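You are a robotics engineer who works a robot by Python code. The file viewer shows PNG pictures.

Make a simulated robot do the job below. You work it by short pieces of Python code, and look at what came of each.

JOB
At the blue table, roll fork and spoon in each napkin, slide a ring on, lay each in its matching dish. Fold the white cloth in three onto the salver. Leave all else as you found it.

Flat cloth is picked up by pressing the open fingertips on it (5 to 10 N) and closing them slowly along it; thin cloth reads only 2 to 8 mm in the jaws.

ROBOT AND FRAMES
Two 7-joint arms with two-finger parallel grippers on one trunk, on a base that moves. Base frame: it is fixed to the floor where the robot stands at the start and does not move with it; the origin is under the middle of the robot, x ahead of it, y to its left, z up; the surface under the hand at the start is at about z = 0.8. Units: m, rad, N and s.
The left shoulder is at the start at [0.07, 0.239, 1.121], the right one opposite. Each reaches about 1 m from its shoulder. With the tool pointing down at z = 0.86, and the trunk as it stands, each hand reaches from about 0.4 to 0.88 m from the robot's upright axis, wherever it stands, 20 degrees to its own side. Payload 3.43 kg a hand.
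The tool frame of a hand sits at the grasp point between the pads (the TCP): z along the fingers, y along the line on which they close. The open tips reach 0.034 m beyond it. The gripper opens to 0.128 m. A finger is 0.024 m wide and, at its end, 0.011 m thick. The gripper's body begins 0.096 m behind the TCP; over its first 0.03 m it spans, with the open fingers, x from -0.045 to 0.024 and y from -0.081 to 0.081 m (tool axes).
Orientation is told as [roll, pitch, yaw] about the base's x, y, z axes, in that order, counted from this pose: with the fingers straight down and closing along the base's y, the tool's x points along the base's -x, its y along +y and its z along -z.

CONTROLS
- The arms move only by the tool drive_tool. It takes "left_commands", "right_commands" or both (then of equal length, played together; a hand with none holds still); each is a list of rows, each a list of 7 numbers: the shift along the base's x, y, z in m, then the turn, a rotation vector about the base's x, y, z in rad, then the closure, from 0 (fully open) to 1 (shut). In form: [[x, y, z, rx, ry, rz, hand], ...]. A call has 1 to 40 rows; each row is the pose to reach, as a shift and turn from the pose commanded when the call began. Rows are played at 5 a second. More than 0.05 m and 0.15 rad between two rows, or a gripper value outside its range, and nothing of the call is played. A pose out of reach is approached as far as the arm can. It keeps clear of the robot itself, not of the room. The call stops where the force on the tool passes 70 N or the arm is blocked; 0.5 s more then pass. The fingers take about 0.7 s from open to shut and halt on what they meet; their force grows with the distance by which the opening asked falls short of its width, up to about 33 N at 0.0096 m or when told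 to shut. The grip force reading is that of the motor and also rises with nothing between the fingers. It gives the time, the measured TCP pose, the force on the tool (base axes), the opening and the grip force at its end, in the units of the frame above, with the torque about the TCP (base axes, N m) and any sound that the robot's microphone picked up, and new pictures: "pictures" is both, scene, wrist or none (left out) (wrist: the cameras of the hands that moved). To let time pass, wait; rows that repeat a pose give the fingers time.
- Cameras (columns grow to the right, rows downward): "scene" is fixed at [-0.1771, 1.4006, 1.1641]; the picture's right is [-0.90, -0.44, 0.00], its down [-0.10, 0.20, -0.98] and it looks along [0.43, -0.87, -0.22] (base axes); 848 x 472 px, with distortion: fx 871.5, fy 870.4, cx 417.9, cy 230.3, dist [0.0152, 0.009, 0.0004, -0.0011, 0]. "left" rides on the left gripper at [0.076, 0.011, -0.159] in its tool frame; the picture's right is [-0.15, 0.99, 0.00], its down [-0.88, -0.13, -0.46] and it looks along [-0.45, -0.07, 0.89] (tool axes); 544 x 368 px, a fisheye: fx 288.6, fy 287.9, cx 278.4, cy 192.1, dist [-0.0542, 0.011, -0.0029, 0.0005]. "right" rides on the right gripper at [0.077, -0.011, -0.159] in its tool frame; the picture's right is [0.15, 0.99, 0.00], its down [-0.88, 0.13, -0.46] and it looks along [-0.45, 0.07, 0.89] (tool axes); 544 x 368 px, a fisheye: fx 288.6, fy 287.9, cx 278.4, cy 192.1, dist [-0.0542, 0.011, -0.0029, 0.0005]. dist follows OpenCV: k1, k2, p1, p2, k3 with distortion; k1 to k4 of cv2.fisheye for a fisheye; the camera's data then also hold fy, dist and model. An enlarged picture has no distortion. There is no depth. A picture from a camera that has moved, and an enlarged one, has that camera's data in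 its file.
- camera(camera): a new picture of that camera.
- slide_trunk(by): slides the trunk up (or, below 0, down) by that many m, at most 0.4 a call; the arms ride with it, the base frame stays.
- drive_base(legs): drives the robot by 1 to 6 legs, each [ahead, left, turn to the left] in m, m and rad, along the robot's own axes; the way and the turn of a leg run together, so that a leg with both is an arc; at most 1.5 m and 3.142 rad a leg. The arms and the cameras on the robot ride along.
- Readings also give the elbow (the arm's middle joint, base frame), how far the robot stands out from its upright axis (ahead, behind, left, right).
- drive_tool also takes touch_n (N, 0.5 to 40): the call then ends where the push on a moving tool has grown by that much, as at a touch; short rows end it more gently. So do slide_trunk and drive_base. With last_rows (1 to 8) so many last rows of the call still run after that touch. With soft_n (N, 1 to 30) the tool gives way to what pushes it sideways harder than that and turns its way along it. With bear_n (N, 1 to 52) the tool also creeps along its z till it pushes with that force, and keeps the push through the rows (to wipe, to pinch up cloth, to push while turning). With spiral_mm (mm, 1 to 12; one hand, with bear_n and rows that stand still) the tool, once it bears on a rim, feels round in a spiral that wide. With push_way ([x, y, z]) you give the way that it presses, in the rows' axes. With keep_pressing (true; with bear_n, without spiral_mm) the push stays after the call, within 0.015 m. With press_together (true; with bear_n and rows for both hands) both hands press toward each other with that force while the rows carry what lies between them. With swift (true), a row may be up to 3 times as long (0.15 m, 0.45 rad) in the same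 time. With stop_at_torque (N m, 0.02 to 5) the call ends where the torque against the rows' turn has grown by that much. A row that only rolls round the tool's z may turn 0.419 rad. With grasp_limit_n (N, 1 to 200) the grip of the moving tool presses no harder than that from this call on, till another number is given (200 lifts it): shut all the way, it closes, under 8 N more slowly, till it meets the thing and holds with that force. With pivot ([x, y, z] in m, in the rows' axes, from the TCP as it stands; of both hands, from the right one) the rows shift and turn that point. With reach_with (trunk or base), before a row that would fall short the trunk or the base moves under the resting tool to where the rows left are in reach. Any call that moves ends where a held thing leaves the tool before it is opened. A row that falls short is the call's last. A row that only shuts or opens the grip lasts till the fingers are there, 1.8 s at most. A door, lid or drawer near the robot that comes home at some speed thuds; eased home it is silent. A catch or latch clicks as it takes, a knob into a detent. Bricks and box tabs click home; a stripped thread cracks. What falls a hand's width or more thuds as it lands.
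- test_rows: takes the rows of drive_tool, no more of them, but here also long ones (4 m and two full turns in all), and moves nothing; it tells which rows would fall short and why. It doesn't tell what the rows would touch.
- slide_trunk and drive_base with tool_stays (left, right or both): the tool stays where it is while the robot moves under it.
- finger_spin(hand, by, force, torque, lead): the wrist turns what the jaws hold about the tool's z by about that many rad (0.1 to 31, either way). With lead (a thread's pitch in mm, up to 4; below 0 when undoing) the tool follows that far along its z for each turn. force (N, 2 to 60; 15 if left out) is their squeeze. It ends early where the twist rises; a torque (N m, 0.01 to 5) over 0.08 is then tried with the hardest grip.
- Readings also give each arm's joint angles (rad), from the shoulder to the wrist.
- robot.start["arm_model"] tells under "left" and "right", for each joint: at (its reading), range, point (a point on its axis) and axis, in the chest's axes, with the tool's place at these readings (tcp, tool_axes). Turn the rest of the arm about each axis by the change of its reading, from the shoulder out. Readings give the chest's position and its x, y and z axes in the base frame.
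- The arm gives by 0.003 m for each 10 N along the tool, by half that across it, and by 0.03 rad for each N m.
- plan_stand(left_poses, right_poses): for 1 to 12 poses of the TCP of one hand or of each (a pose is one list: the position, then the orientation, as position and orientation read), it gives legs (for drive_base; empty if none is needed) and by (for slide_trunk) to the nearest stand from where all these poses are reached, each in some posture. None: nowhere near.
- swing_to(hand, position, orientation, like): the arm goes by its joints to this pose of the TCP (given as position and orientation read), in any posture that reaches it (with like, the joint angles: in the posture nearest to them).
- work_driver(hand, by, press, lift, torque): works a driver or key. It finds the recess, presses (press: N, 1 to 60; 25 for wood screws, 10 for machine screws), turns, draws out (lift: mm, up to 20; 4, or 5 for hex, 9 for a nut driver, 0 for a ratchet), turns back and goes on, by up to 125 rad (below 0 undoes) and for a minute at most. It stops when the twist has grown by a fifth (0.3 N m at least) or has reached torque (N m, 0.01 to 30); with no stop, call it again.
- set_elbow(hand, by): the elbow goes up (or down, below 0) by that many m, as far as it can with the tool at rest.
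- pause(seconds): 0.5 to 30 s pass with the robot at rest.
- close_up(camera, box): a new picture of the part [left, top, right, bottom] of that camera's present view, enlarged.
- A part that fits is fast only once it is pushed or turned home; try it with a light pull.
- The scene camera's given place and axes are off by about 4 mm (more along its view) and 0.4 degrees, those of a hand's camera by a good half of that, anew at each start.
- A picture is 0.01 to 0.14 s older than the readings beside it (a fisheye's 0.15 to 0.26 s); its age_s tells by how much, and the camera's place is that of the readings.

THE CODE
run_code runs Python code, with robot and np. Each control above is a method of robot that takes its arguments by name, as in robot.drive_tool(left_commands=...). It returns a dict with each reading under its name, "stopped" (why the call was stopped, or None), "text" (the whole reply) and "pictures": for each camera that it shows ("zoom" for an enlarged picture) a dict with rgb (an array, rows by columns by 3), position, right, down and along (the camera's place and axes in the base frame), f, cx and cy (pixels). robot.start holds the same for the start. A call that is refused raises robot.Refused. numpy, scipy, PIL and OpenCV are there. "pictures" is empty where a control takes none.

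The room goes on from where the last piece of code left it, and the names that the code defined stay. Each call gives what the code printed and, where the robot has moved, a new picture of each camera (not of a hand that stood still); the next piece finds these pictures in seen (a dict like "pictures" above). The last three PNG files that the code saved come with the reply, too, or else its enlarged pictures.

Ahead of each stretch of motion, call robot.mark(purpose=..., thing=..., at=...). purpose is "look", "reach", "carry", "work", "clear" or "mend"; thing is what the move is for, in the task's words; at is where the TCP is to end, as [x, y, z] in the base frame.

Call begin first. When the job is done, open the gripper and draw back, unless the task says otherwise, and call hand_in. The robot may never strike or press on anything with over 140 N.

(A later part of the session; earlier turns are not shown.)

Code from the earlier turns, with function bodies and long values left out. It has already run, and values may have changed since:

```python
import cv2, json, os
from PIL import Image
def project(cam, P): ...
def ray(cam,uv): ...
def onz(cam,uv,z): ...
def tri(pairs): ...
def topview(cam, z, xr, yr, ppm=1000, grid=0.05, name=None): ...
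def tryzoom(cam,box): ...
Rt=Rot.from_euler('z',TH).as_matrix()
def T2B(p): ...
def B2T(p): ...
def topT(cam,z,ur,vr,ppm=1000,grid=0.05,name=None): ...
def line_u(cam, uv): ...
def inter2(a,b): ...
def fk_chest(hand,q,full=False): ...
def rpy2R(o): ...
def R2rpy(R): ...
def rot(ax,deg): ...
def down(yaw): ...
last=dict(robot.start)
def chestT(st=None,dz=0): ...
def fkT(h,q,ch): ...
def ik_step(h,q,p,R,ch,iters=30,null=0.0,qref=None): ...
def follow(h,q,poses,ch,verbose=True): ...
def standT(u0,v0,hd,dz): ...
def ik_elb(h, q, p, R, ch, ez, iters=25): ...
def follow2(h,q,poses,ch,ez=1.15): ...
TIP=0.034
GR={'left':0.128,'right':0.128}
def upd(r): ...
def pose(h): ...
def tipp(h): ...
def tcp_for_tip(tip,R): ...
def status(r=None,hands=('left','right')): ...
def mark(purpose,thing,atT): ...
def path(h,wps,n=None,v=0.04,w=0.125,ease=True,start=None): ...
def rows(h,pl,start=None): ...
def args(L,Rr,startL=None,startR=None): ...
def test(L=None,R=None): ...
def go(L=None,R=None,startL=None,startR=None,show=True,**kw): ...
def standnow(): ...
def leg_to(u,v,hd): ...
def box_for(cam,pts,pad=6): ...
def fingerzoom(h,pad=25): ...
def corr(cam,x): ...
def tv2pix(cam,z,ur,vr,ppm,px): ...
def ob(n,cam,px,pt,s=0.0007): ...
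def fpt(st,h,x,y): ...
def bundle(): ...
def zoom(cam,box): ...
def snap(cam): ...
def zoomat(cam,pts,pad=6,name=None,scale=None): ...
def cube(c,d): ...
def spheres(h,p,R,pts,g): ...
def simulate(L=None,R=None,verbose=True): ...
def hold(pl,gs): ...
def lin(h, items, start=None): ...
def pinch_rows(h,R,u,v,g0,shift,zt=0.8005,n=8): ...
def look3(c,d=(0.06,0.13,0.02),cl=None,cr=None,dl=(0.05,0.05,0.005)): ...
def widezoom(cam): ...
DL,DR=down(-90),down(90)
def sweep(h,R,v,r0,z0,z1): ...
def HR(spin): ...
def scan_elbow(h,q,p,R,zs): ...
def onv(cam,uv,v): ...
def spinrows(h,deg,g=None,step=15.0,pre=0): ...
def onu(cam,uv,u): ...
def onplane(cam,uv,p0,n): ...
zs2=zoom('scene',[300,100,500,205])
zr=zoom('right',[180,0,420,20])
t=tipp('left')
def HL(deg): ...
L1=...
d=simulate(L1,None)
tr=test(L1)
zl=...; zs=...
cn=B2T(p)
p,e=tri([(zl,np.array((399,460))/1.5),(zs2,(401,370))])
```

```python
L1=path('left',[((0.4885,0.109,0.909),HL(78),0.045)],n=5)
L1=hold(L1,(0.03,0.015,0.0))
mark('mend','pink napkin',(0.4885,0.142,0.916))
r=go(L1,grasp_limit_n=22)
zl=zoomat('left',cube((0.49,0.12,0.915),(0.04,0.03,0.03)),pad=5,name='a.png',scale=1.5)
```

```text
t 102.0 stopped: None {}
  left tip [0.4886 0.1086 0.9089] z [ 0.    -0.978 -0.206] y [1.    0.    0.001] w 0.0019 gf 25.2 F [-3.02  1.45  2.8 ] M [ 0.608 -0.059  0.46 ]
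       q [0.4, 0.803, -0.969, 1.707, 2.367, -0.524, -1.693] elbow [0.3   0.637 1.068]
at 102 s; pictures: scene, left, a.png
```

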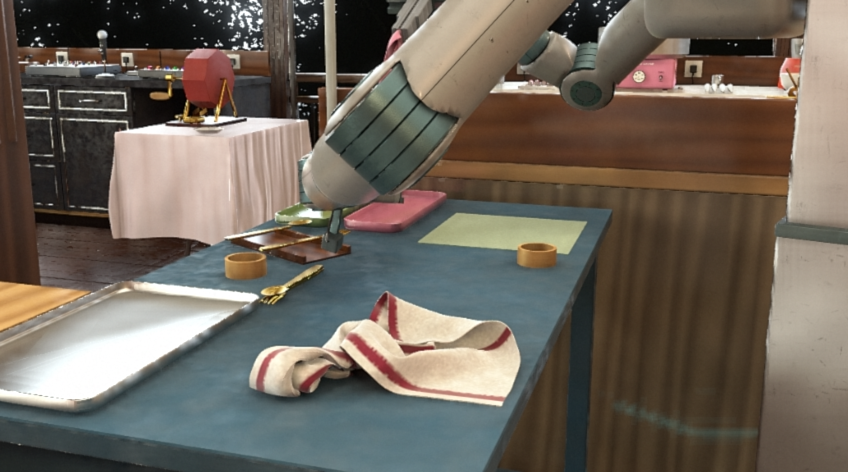

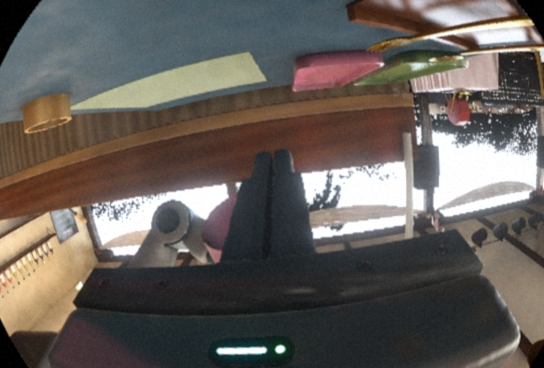

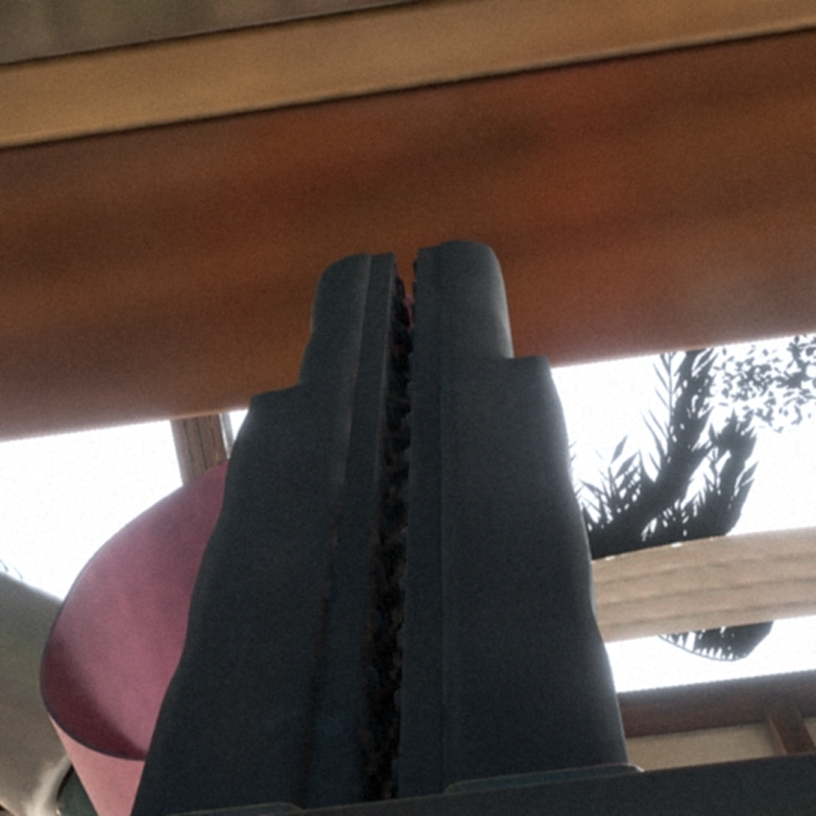

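```python
L1=path('left',[((0.487,0.20,0.95),HL(62),None),((0.48,0.29,1.04),HL(38),None),((0.47,0.33,1.16),HL(12),None)],n=14)
R1=path('right',[((0.47,0.135,1.12),None,None),((0.47,0.19,1.02),rot('u',55)@DR,None)],n=14)
print(np.round([np.linalg.norm((a[0]+a[1][:,2]*TIP)-(b[0]+b[1][:,2]*TIP)) for a,b in zip(L1,R1)],3))
d=simulate(L1,R1); tr=test(L1,R1)
if min(d)>0.01 and 'every row' in tr['text']:
    mark('mend','pink napkin',(0.47,0.337,1.193))
    r=go(L1,R1)
    zs=zoomat('scene',cube((0.47,0.28,1.02),(0.08,0.1,0.15)),pad=4,name='b.png')
```

```text
[0.234 0.218 0.198 0.18  0.163 0.148 0.138 0.133 0.132 0.139 0.152 0.171 0.188 0.198]
arm-arm min 0.122 at row 8, end 0.184; counter 0.054; lowest link z {'left': np.float64(0.858), 'right': np.float64(0.983)}
   left [ 1.73  1.17 -1.53  2.27  1.77 -1.46 -0.18] elbow [0.38 0.71 1.39]
   right [ 0.7   0.22 -0.81  1.74 -1.73  1.37  2.36] elbow [ 0.22 -0.21  1.04]
TEST 14 14 every row is in reach
t 105.7 stopped: None {}
  left tip [0.4703 0.3307 1.1592] z [-0.    -0.205 -0.979] y [ 1.    -0.001  0.   ] w 0.0019 gf 19.7 F [-0.51 -0.73 -1.  ] M [ 0.08  -0.072  0.01 ]
       q [1.527, 1.152, -1.279, 2.283, 1.751, -1.567, -0.147] elbow [0.384 0.706 1.354]
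  right tip [0.4702 0.1905 1.0205] z [ 0.001  0.819 -0.574] y [-1.    -0.001 -0.003] w 0.0026 gf 19.0 F [ 0.92 -0.64  1.8 ] M [-0.01   0.072  0.19 ]
       q [0.688, 0.213, -0.782, 1.763, -1.74, 1.389, 2.36] elbow [ 0.211 -0.207  1.04 ]
at 108 s; pictures: scene, right, left, b.png
```

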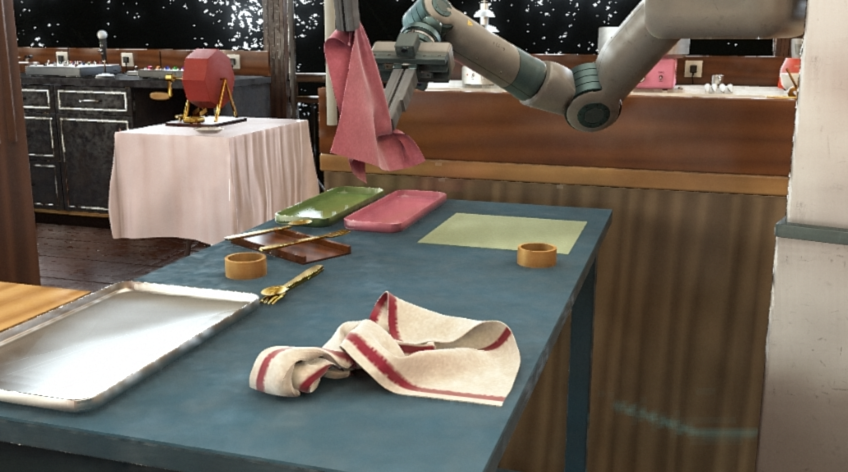

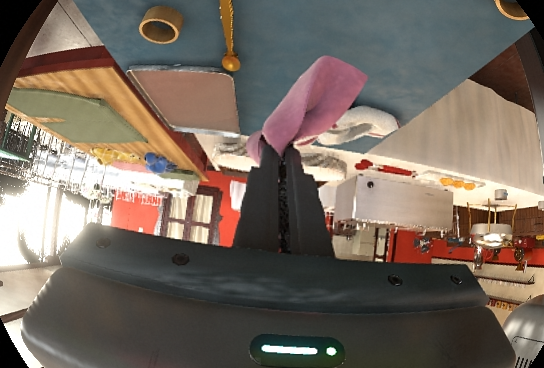

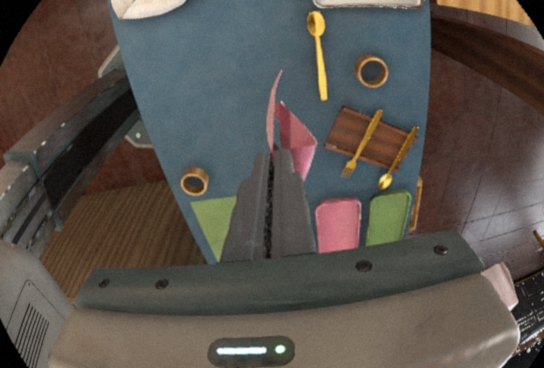

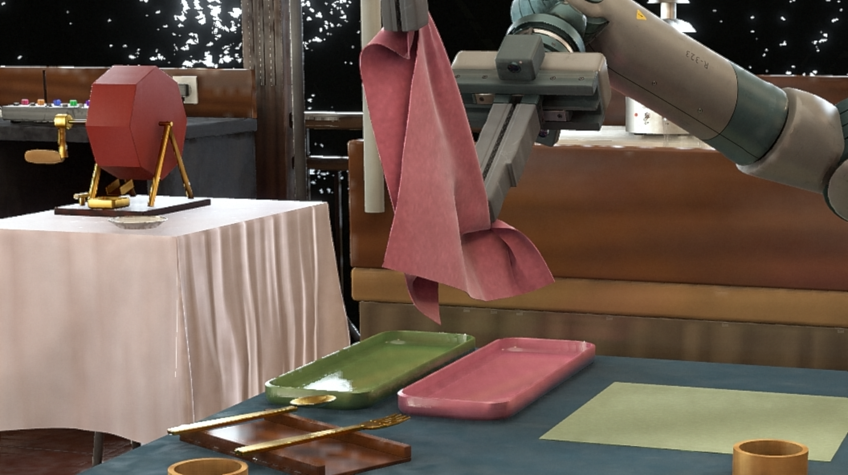

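```python
t=tipp('right')
R1=path('right',[(t+[0,0.003,-0.002],None,0.03,2),((0.46,0.12,1.07),rot('u',45)@DR,0.04),((0.44,0.06,1.10),rot('u',35)@DR,0.04)])
d=simulate(None,R1); tr=test(None,R1)
mark('mend','pink napkin',(0.44,0.04,1.128))
r=go(None,R1)
zs=zoomat('scene',cube((0.47,0.33,0.98),(0.08,0.08,0.18)),pad=4,name='a.png')
zr=zoomat('right',cube((0.47,0.33,0.93),(0.08,0.05,0.12)),pad=4,name='b.png',scale=1.5)
zl=zoomat('left',cube((0.47,0.33,0.9),(0.1,0.1,0.1)),pad=4,name='c.png',scale=1.5)
```

```text
arm-arm min 0.183 at row 1, end 0.261; counter 0.050; lowest link z {'left': np.float64(1.272), 'right': np.float64(0.978)}
   left [ 1.55  1.16 -1.32  2.27  1.75 -1.55 -0.16] elbow [0.38 0.71 1.36]
   right [ 0.98  0.43 -0.84  1.96 -1.62  1.63  2.61] elbow [ 0.24 -0.31  1.15]
TEST 0 8 every row is in reach
t 109.8 stopped: None {}
  right tip [0.4395 0.0599 1.1   ] z [-0.002  0.574 -0.819] y [-1.    -0.001  0.002] w 0.0396 gf 0.1 F [ 0.92 -0.64  0.3 ] M [0.035 0.167 0.15 ]
       q [0.939, 0.4, -0.773, 1.97, -1.644, 1.696, 2.618] elbow [ 0.24  -0.296  1.134]
at 115 s; pictures: scene, right, a.png, b.png, c.png
```

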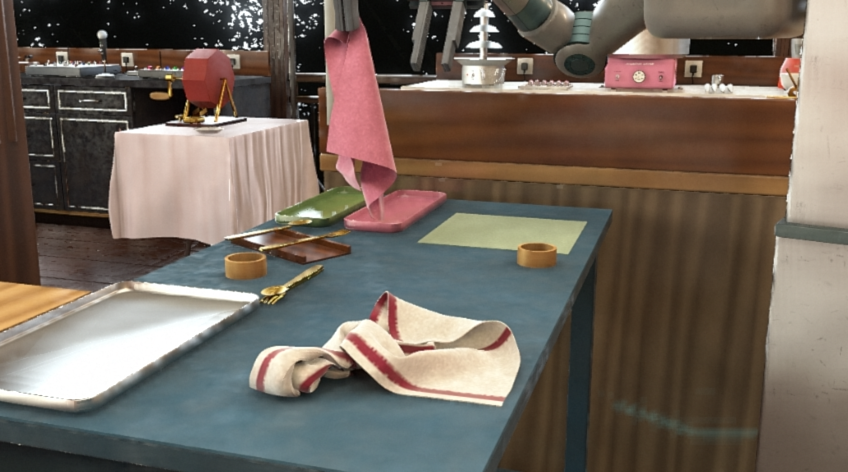

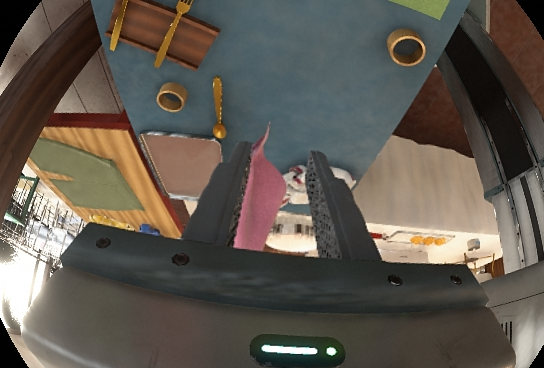

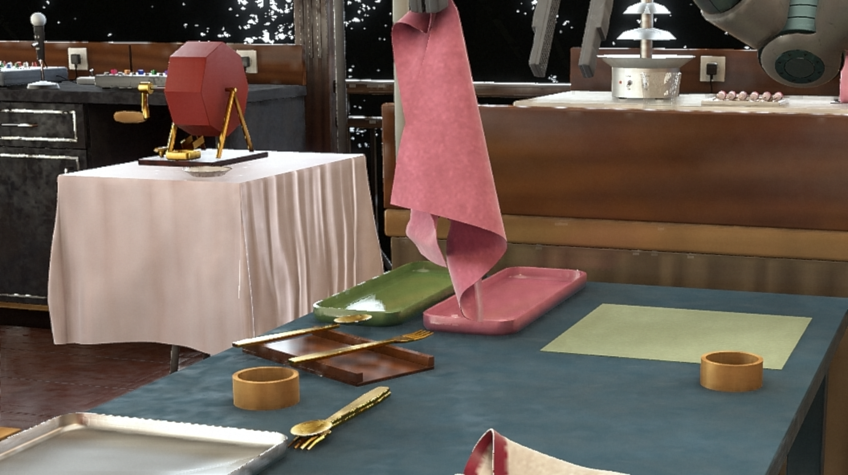

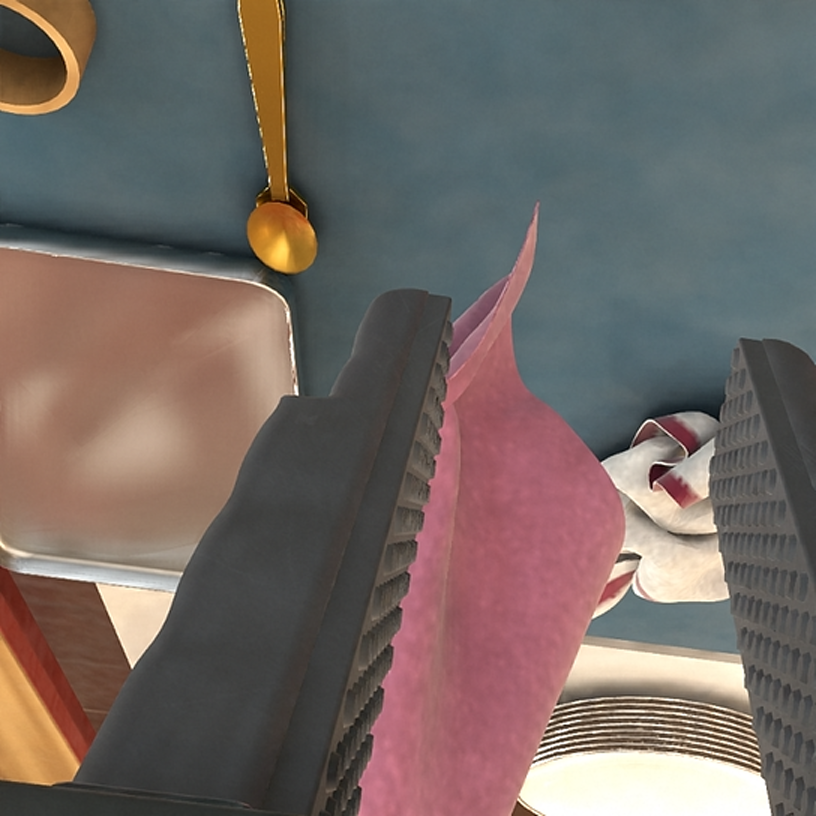

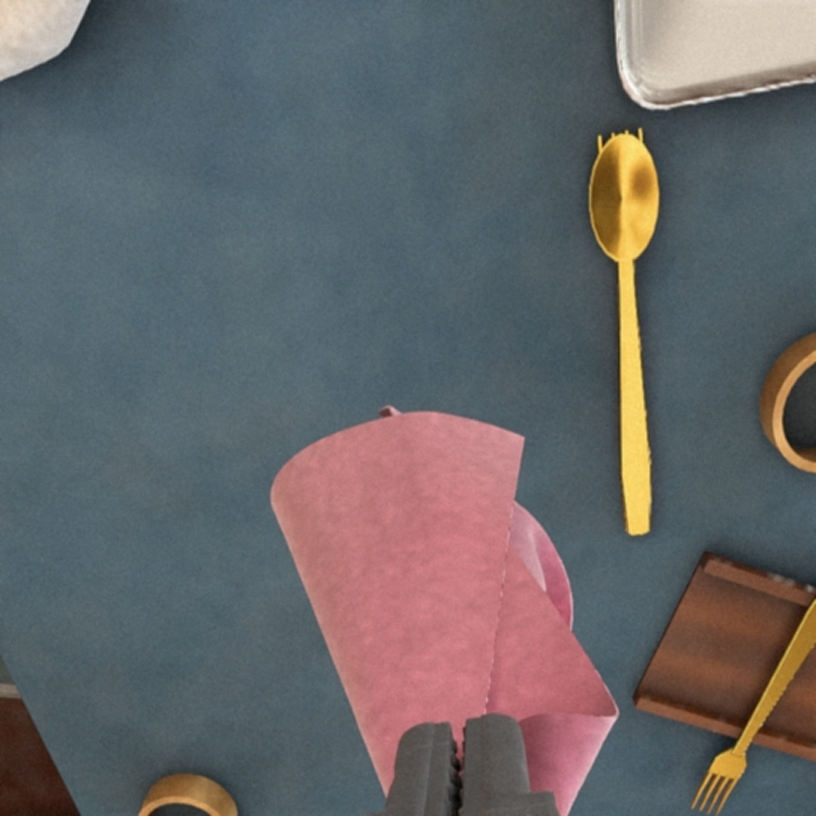

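```python
p,e=tri([(zl,np.array((524,437))/1.5),(zs,(390,204))]); cn=B2T(p); print(cn,e)
p,e=tri([(zl,np.array((272,495))/1.5),(zs,(506,240))]); print(B2T(p),e)
p,e=tri([(zr,np.array((539,202))/1.5),(zs,(476,325))]); print('lowest',B2T(p),e)
ch=chestT()
def HRl(deg): return rot('u',deg)@DR
tip=(0.48,0.20,0.95); q=np.array([1.2,0.3,-1.9,1.7,0.6,0.6,0.3])
scan_elbow('right',q,tcp_for_tip(tip,HRl(72)),HRl(72),(1.1,1.15,1.2,1.25,1.3))
```

```text
[0.4979 0.3537 1.0019] [0.0012864916547646657, 0.0012864916547644571]
[0.4035 0.3391 0.9741] [0.0009606504656603095, 0.0009606504656602167]
lowest [0.4517 0.2684 0.8828] [0.003732885697922097, 0.00373288569792213]
1.10 [ 1.17  0.37 -1.84  1.47 -0.3   0.58  1.27] err 0.000 elbow [ 0.281 -0.286  1.183]
1.15 [ 1.1   0.38 -1.72  1.47 -0.48  0.61  1.4 ] err 0.000 elbow [ 0.268 -0.287  1.162]
1.20 [ 1.17  0.36 -1.85  1.47 -0.28  0.58  1.26] err 0.000 elbow [ 0.282 -0.285  1.184]
1.25 [ 1.26  0.33 -2.    1.47 -0.    0.56  1.05] err 0.000 elbow [ 0.3   -0.279  1.214]
1.30 [ 1.32  0.3  -2.11  1.47  0.2   0.57  0.9 ] err 0.000 elbow [ 0.312 -0.271  1.234]
at 115 s; pictures: none, as the robot has not moved
```

```python
za=zoom('scene',[280,10,430,95]); Image.fromarray(za['rgb']).save('a.png')
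zb=zoom('scene',[285,135,445,225]); Image.fromarray(zb['rgb']).save('b.png')
zc=zoomat('left',cube((0.47,0.32,1.13),(0.03,0.04,0.03)),pad=4,name='c.png',scale=1.5)
```

```text
at 115 s; pictures: a.png, b.png, c.png
```

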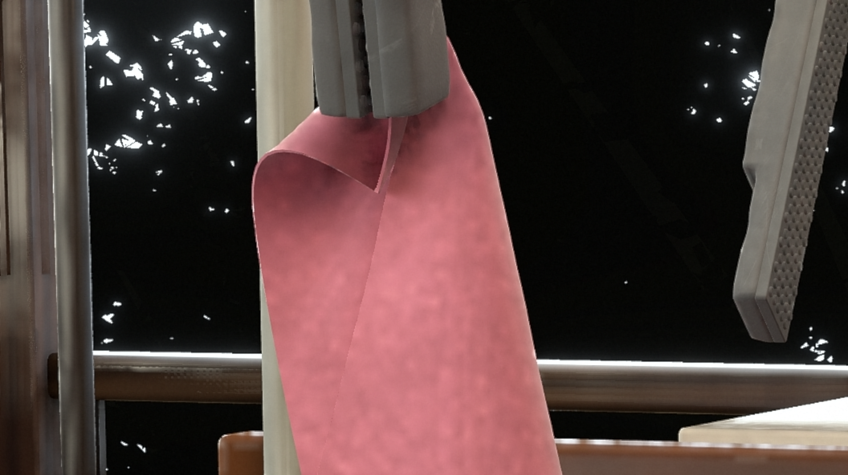

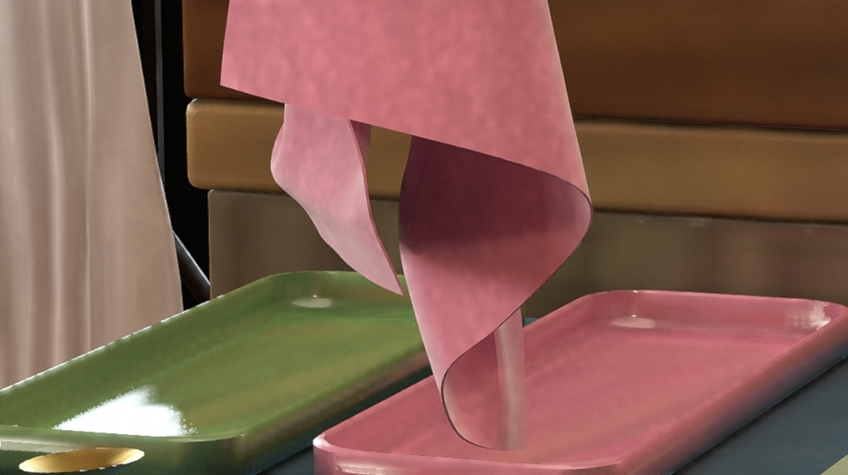

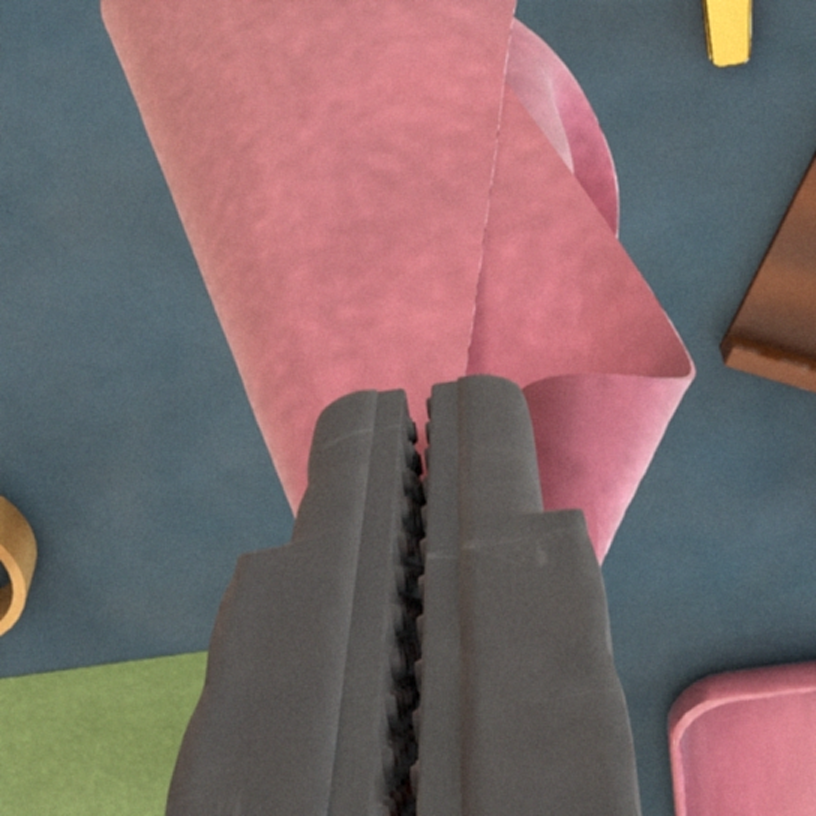

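```python
def swing(h,tip,R,like,check=True):
    p=tcp_for_tip(tip,R); ch=chestT()
    q,ep,er,pts=ik_step(h,like,p,R,ch,60); q0=np.array(last[h+'_joint angles'])
    o='left' if h=='right' else 'right'; po,Ro,ptso,_=fkT(o,last[o+'_joint angles'],ch); So=spheres(o,po,Ro,ptso,GR[o])
    for f in np.linspace(0,1,6):
        pp,RR,pt,_=fkT(h,q0+(q-q0)*f,ch); S=spheres(h,pp,RR,pt,GR[h])
        dd=(np.linalg.norm(S[:,None,:3]-So[None,:,:3],axis=2)-S[:,None,3]-So[None,:,3]).min()
        cd=(np.hypot(np.maximum(S[:,1]+0.365,0),np.maximum(S[:,2]-1.045,0))-S[:,3]).min()
        print('%.1f'%f,'tip',np.round(pp+RR[:,2]*TIP,3),'elbow',np.round(pt[3],2),'other arm %.2f counter %.2f low %.2f'%(dd,cd,(S[:,2]-S[:,3]).min()))
    print(np.round(q,2),ep,er)
    return dict(hand=h,position=[float(x) for x in T2B(p)],orientation=[float(x) for x in R2rpy(Rt@R)],like=[float(x) for x in q])
t=tipp('left'); Rl=pose('left')[1]
L1=path('left',[(t,rot('z',-85)@Rl,None)],w=0.11)
tr=test(L1)
mark('mend','pink napkin',pose('left')[0])
r=go(L1)
kw=swing('right',(0.49,0.20,1.03),HRl(72),[1.5,0.25,-2.2,1.6,0.6,0.6,0.5])
zs=zoomat('scene',cube((0.47,0.32,1.0),(0.05,0.05,0.06)),pad=4,name='a.png')
zl=zoomat('left',cube((0.47,0.32,0.99),(0.06,0.06,0.04)),pad=4,name='c.png',scale=1.5)
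```

```text
TEST 15 0 every row is in reach
t 118.7 stopped: None {}
  left tip [0.4699 0.3303 1.1599] z [-0.206 -0.023 -0.978] y [ 0.088 -0.996  0.005] w 0.0019 gf 19.6 F [0.17 1.19 0.1 ] M [-0.177  0.036  0.06 ]
       q [1.494, 0.986, -1.251, 2.1, 1.876, -1.819, -1.606] elbow [0.431 0.652 1.343]
0.0 tip [0.436 0.059 1.102] elbow [ 0.24 -0.29  1.13] other arm 0.23 counter 0.05 low 1.07
0.2 tip [0.348 0.148 1.119] elbow [ 0.27 -0.29  1.17] other arm 0.14 counter 0.08 low 1.10
0.4 tip [0.295 0.198 1.149] elbow [ 0.29 -0.28  1.2 ] other arm 0.11 counter 0.12 low 1.12
0.6 tip [0.309 0.235 1.16 ] elbow [ 0.31 -0.27  1.24] other arm 0.11 counter 0.16 low 1.08
0.8 tip [0.383 0.25  1.119] elbow [ 0.33 -0.27  1.29] other arm 0.08 counter 0.20 low 1.03
1.0 tip [0.49 0.2  1.03] elbow [ 0.33 -0.26  1.33] other arm 0.17 counter 0.22 low 0.99
[ 1.57  0.27 -2.27  1.59  0.54  0.59  0.75] 6.83114724407733e-08 1.8705502679147247e-07
at 120 s; pictures: scene, left, a.png, c.png
```

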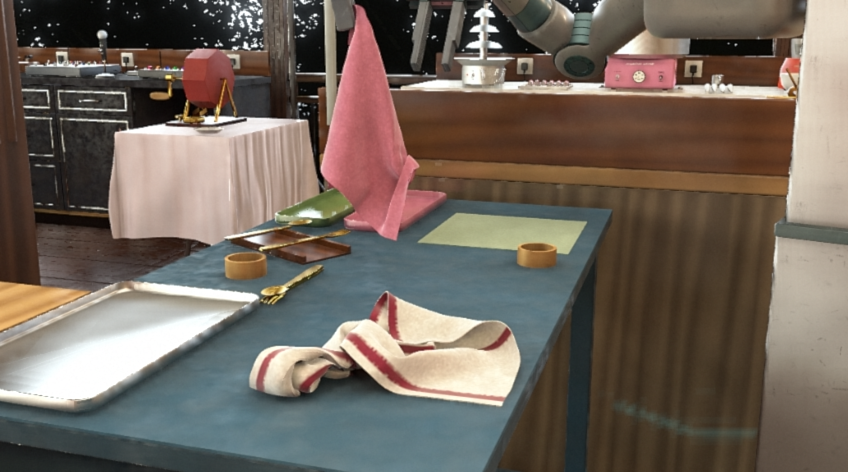

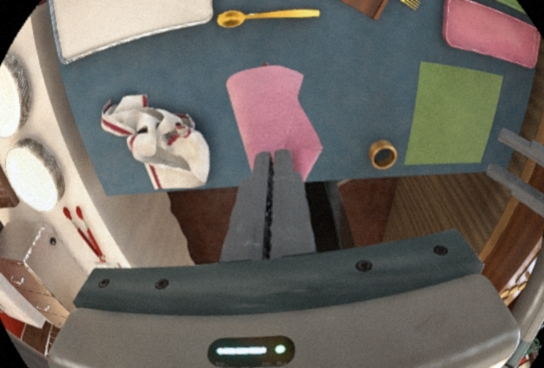

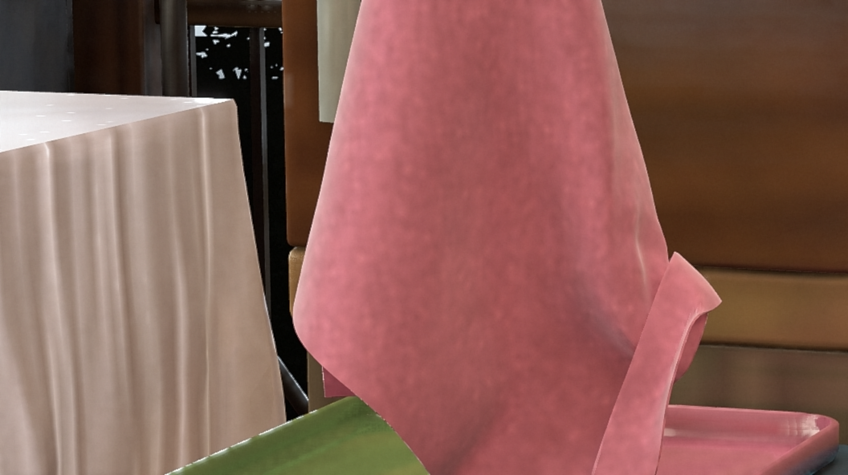

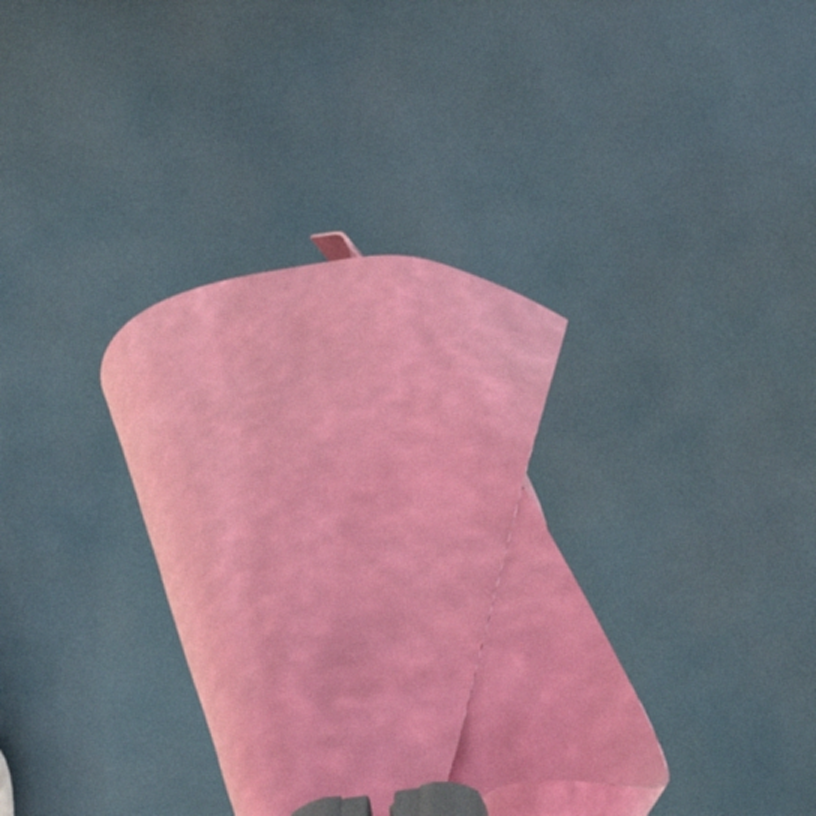

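```python
za=zoom('scene',[250,0,500,141]); Image.fromarray(za['rgb']).save('a.png')
zb=zoom('scene',[270,125,480,245]); Image.fromarray(zb['rgb']).save('b.png')
zr=zoomat('right',cube((0.47,0.33,0.93),(0.1,0.05,0.12)),pad=4,name='c.png',scale=1.5)
```

```text
at 120 s; pictures: a.png, b.png, c.png
```

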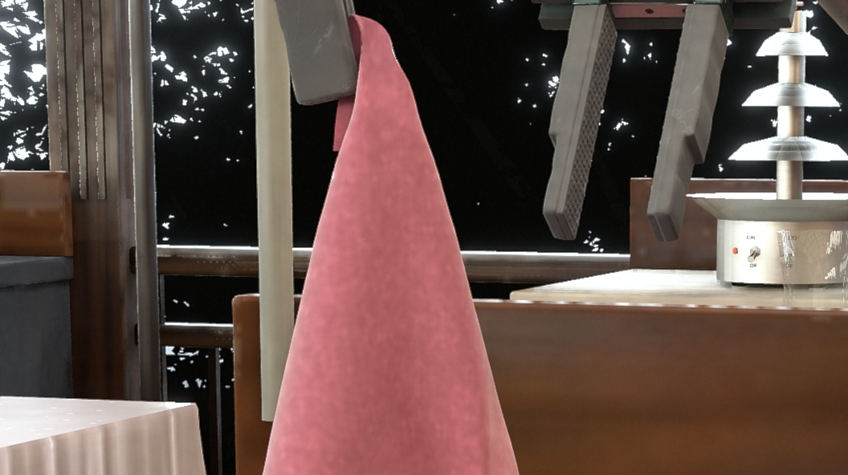

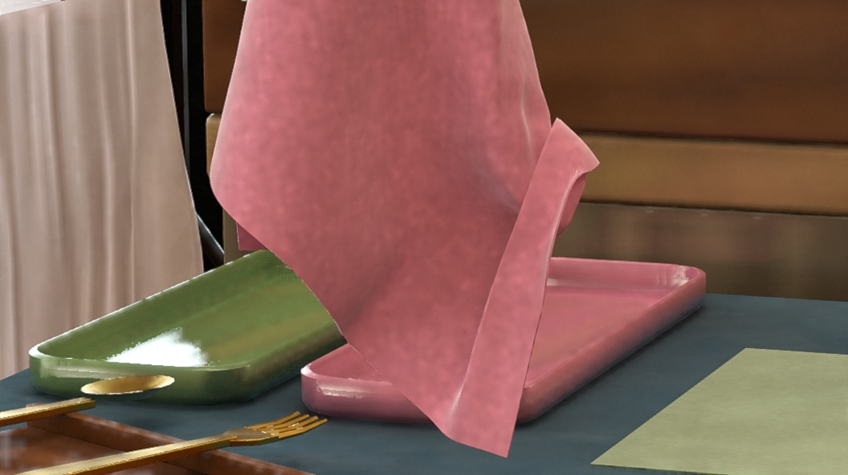

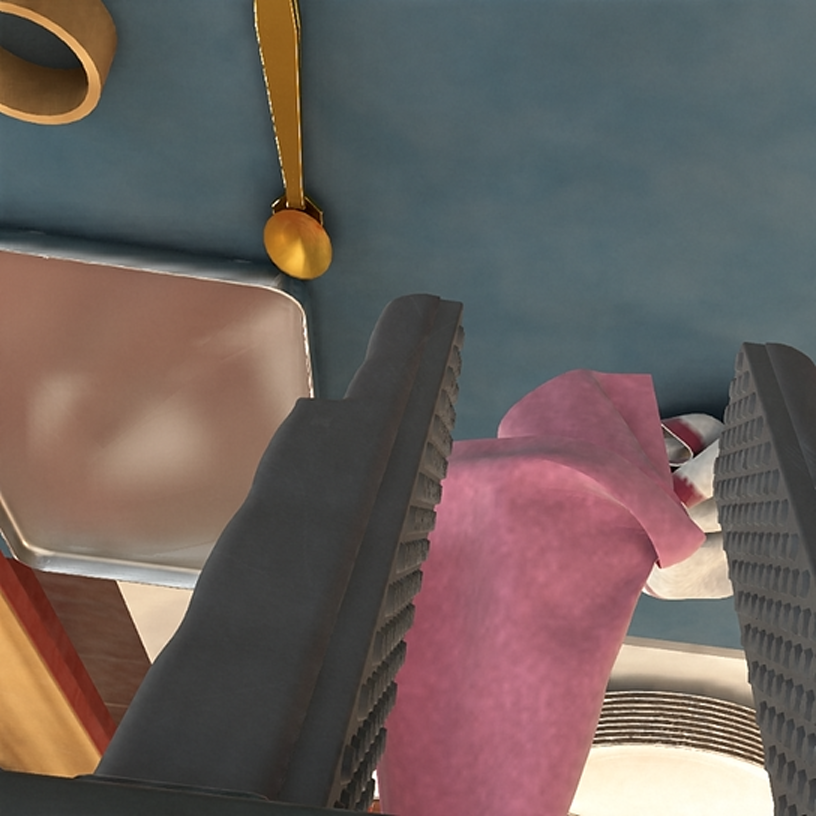

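```python
p,e=tri([(zl,np.array((568,320))/1.5),(zb,(238,249))]); cn=B2T(p); print(cn,e)
print(B2T(onz(zl,np.array([(420,258),(525,480),(668,770)])/1.5,1.0)))
R1=path('right',[((cn[0]-0.003,cn[1]-0.06,cn[2]+0.035),HRl(72),0.03)])
d=simulate(None,R1); tr=test(None,R1)
if min(d)>0.01 and 'every row' in tr['text']:
    mark('mend','pink napkin',R1[-1][0])
    r=go(None,R1)
    r=upd(robot.set_elbow(hand='right',by=0.2)); status(r,['right'])
    zr=zoomat('right',cube(cn,(0.04,0.03,0.04)),pad=4,name='b.png',scale=1.5)
    zl=zoomat('left',cube(cn,(0.05,0.06,0.03)),pad=4,name='c.png',scale=1.5)
```

```text
[0.4978 0.2941 0.9477] [0.020803685612436326, 0.02080368561243634]
[[0.506  0.3187 1.    ]
 [0.4617 0.2992 1.    ]
 [0.3904 0.2663 1.    ]]
arm-arm min 0.183 at row 5, end 0.185; counter 0.046; lowest link z {'left': np.float64(1.272), 'right': np.float64(0.932)}
   left [ 1.63  1.   -1.44  2.09  1.9  -1.73 -1.65] elbow [0.43 0.66 1.37]
   right [ 0.52  0.05 -0.62  1.48 -1.65  1.34  1.98] elbow [ 0.18 -0.13  0.99]
TEST 0 7 every row is in reach
t 121.8 stopped: None {}
  right tip [0.4945 0.2342 0.9821] z [ 0.004  0.951 -0.308] y [-1.     0.004  0.001] w 0.0296 gf 0.0 F [ 0.96 -1.05  2.1 ] M [-0.276  0.05   0.27 ]
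       q [0.552, 0.101, -0.702, 1.496, -1.581, 1.258, 1.995] elbow [ 0.184 -0.152  1.001]
t 124.3 stopped: None {}
  right tip [0.495  0.2344 0.9827] z [ 0.006  0.951 -0.309] y [-1.     0.006  0.001] w 0.0296 gf 0.1 F [ 0.91 -1.35  1.6 ] M [-0.185  0.047  0.26 ]
       q [1.22, 0.316, -1.829, 1.501, -0.314, 0.52, 1.361] elbow [ 0.299 -0.268  1.202]
at 124 s; pictures: scene, right, b.png, c.png
```

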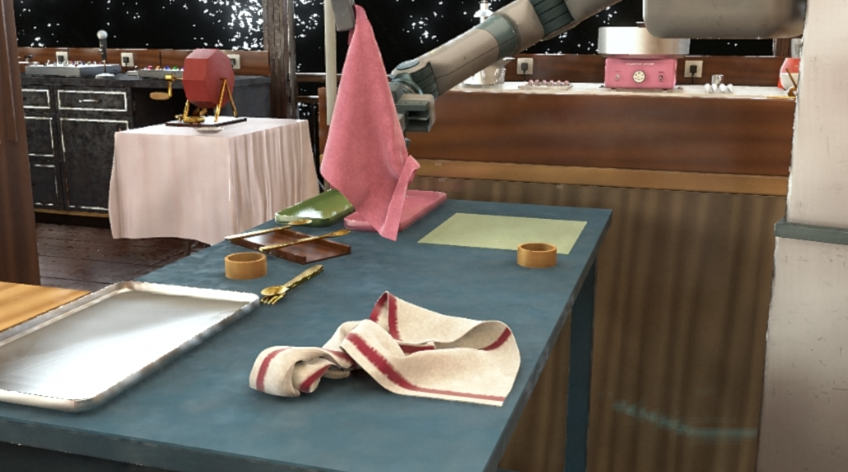

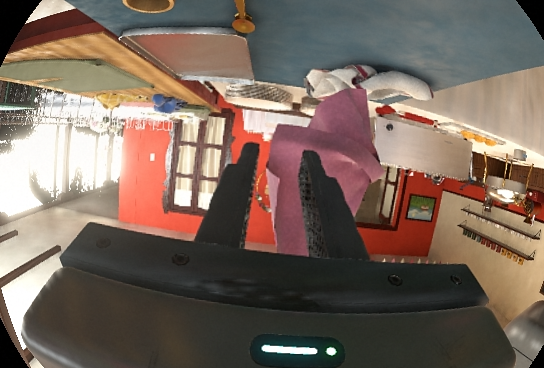

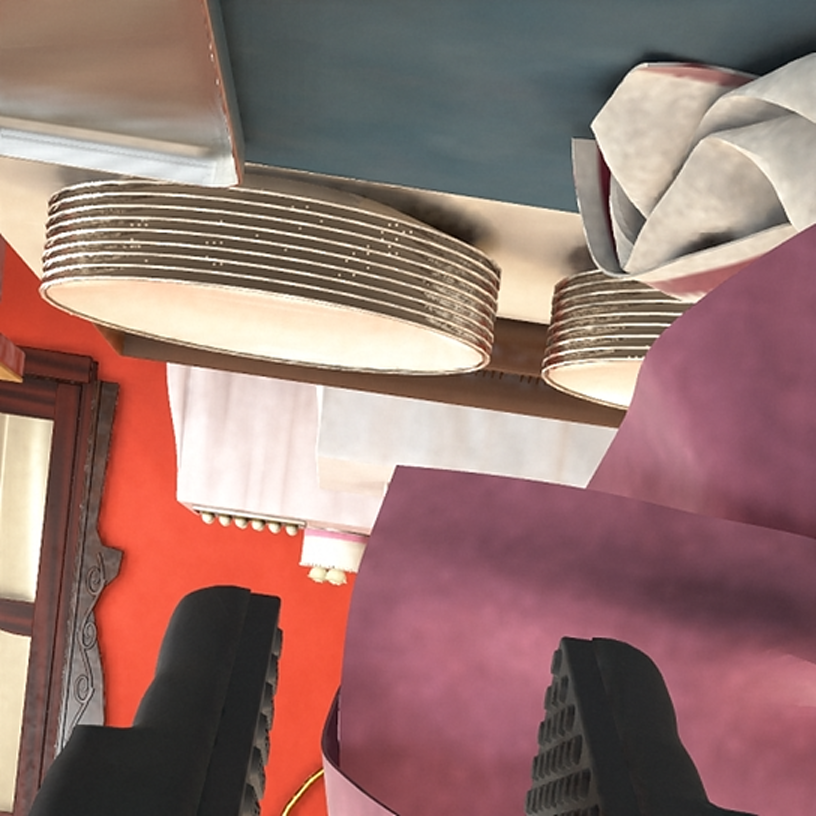

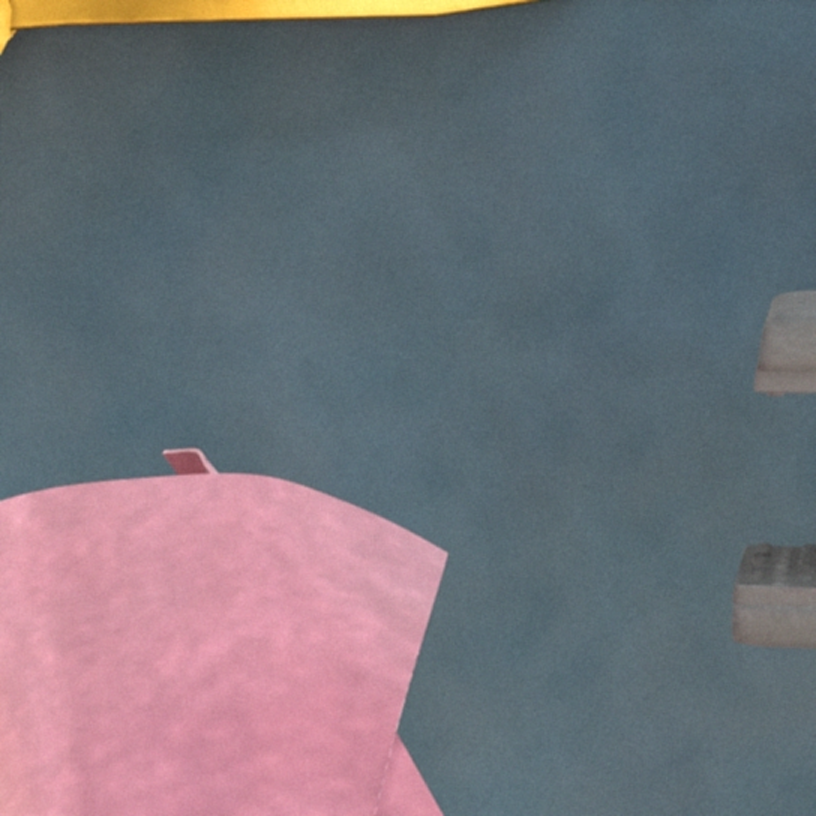

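```python
zr2=zoom('right',[225,130,345,255])
im=zr2['rgb'].copy()
for z_ in (0.96,0.98,1.0,1.02):
    P=onz(zl,[np.array((448,552))/1.5],z_); q=project(zr2,P)[0]; print(z_,B2T(P),q); cv2.circle(im,(int(q[0]),int(q[1])),2,(0,255,0),1)
Image.fromarray(cv2.resize(im,None,fx=1.6,fy=1.6,interpolation=cv2.INTER_CUBIC)).save('a.png')
p,e=tri([(zr,np.array((397,465))/1.5),(zb,(238,249))]); print('C2',B2T(p),e)
```

```text
0.96 [[0.4789 0.2855 0.96  ]] [329.1608  37.1241]
0.98 [[0.4846 0.2878 0.98  ]] [287.9409 127.7875]
1.0 [[0.4903 0.29   1.    ]] [248.2597 215.0664]
1.02 [[0.496  0.2923 1.02  ]] [210.0328 299.1469]
C2 [0.4987 0.3395 0.9475] [0.00182996936001627, 0.0018299693600166145]
at 124 s; pictures: a.png
```

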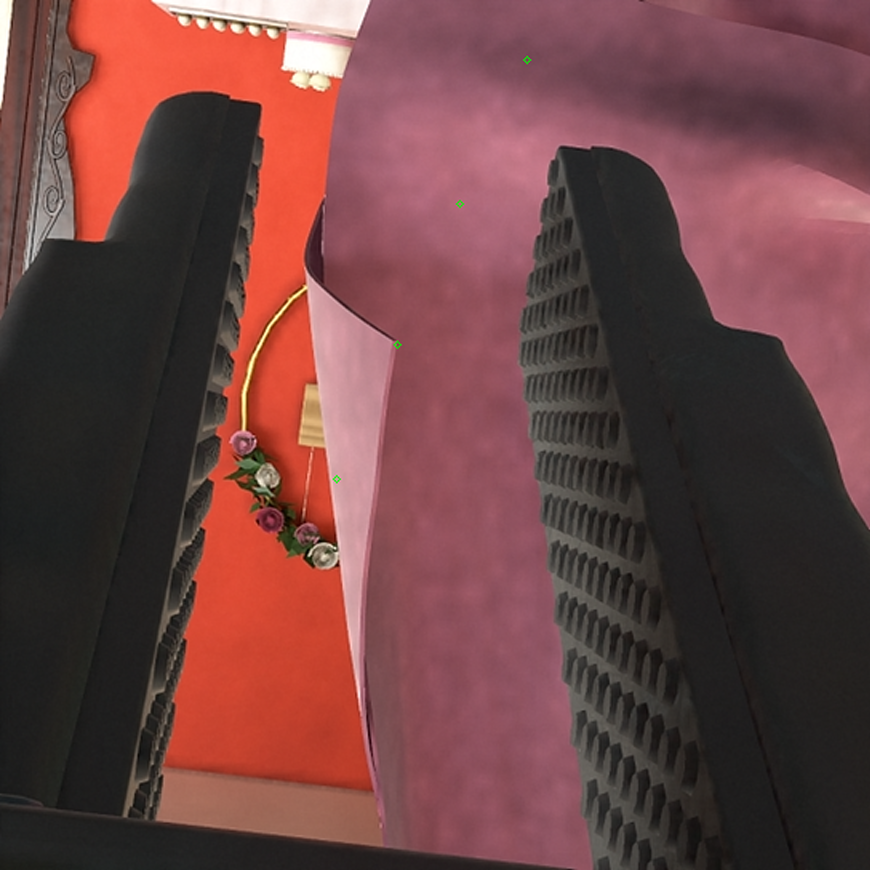

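```python
R1=path('right',[((0.4945,0.275,1.015),HRl(72),0.03),((0.4945,0.312,1.008),HRl(72),0.03)],n=6)
R1=hold(R1,(0.015,0.0))
mark('mend','pink napkin',R1[-1][0])
r=go(None,R1,grasp_limit_n=15)
zr=zoomat('right',cube((0.494,0.30,1.0),(0.04,0.03,0.04)),pad=4,name='b.png',scale=1.2)
zl=zoomat('left',cube((0.494,0.30,1.0),(0.05,0.06,0.03)),pad=4,name='c.png',scale=1.2)
```

```text
t 128.0 stopped: None {}
  right tip [0.4945 0.3119 1.0077] z [-0.007  0.95  -0.312] y [-1.    -0.006  0.004] w 0.0019 gf 16.5 F [ 0.91 -1.35  1.3 ] M [-0.164  0.054  0.25 ]
       q [1.267, 0.176, -1.854, 1.497, -0.3, 0.417, 1.435] elbow [ 0.331 -0.216  1.217]
at 129 s; pictures: scene, right, b.png, c.png
```

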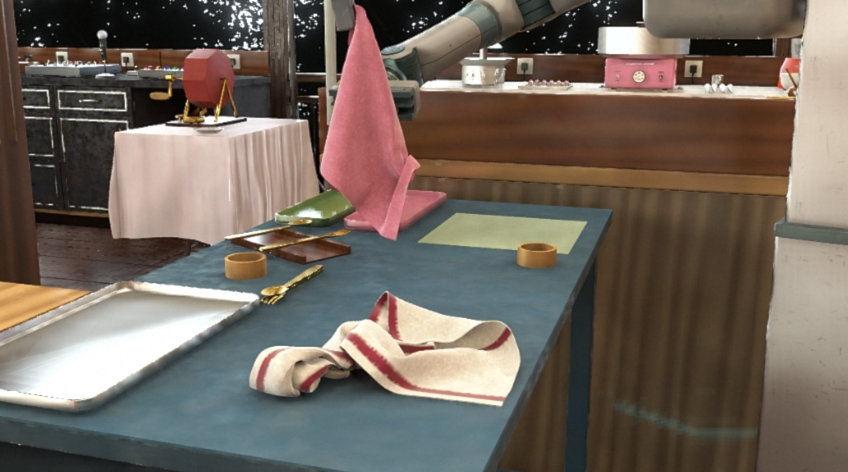

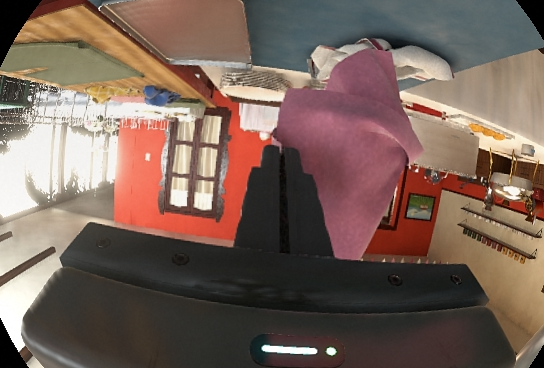

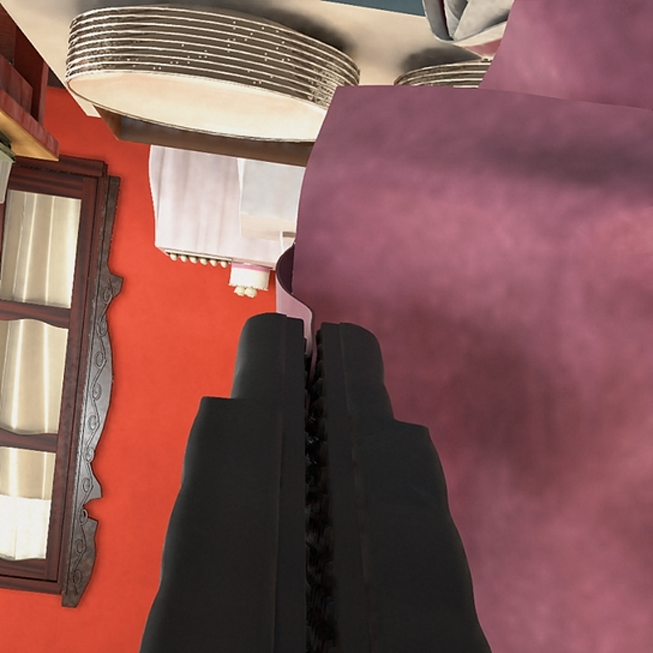

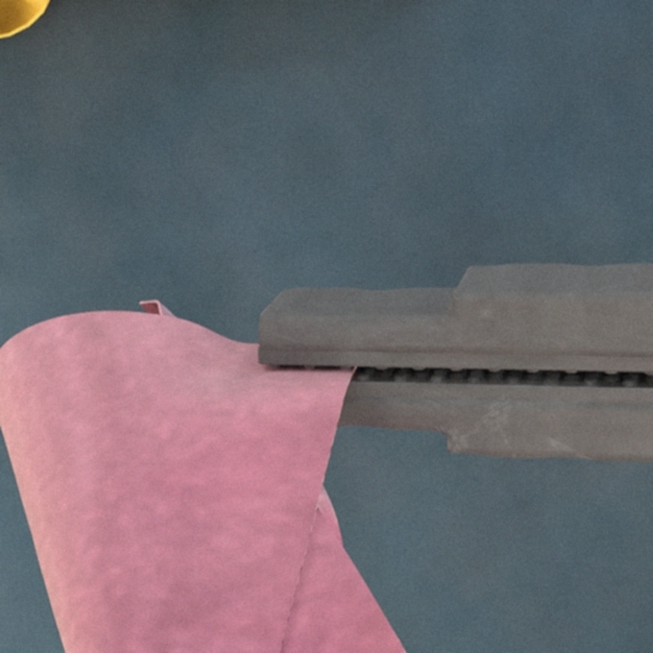

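```python
def tips(pl): return np.array([a[0]+a[1][:,2]*TIP for a in pl])
L1=path('left',[((0.48,0.345,1.135),rot('z',-45)@HL(8),None),((0.49,0.355,1.09),HL(5),None)],n=15)
R1=path('right',[((0.493,0.225,1.03),HRl(45),None),((0.49,0.175,1.09),HRl(15),None)],n=15)
print(np.round(np.linalg.norm(tips(L1)-tips(R1),axis=1),3))
d=simulate(L1,R1); tr=test(L1,R1)
if min(d)>0.01 and 'every row' in tr['text']:
    mark('mend','pink napkin',L1[-1][0])
    r=go(L1,R1)
    zs=zoomat('scene',cube((0.49,0.28,0.96),(0.05,0.13,0.14)),pad=4,name='a.png')
    zl=zoomat('left',cube((0.49,0.36,1.05),(0.06,0.08,0.03)),pad=4,name='c.png',scale=1.2)
```

```text
[0.155 0.154 0.154 0.154 0.156 0.158 0.16  0.162 0.163 0.166 0.168 0.171 0.175 0.178 0.18 ]
arm-arm min 0.134 at row 1, end 0.142; counter 0.172; lowest link z {'left': np.float64(1.204), 'right': np.float64(0.977)}
   left [ 1.46  1.14 -1.42  2.23  1.59 -1.55 -0.2 ] elbow [0.39 0.7  1.34]
   right [ 2.12 -0.08 -2.3   1.69 -0.71  0.64  2.43] elbow [ 0.33 -0.11  1.56]
TEST 15 15 every row is in reach
t 132.3 stopped: None {}
  left tip [0.4906 0.3544 1.0898] z [-0.005 -0.087 -0.996] y [ 1.    -0.003 -0.005] w 0.0019 gf 20.4 F [ 0.3  -0.04 -0.2 ] M [-0.021  0.064 -0.03 ]
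       q [1.428, 1.131, -1.367, 2.238, 1.587, -1.581, -0.194] elbow [0.391 0.7   1.329]
  right tip [0.4902 0.1745 1.0895] z [ 0.003  0.262 -0.965] y [-1.     0.001 -0.003] w 0.0019 gf 16.7 F [0.41 0.04 0.  ] M [-0.029  0.075  0.05 ]
       q [2.236, -0.178, -2.456, 1.712, -0.347, 0.527, 2.15] elbow [ 0.311 -0.065  1.591]
at 133 s; pictures: scene, right, left, a.png, c.png
```

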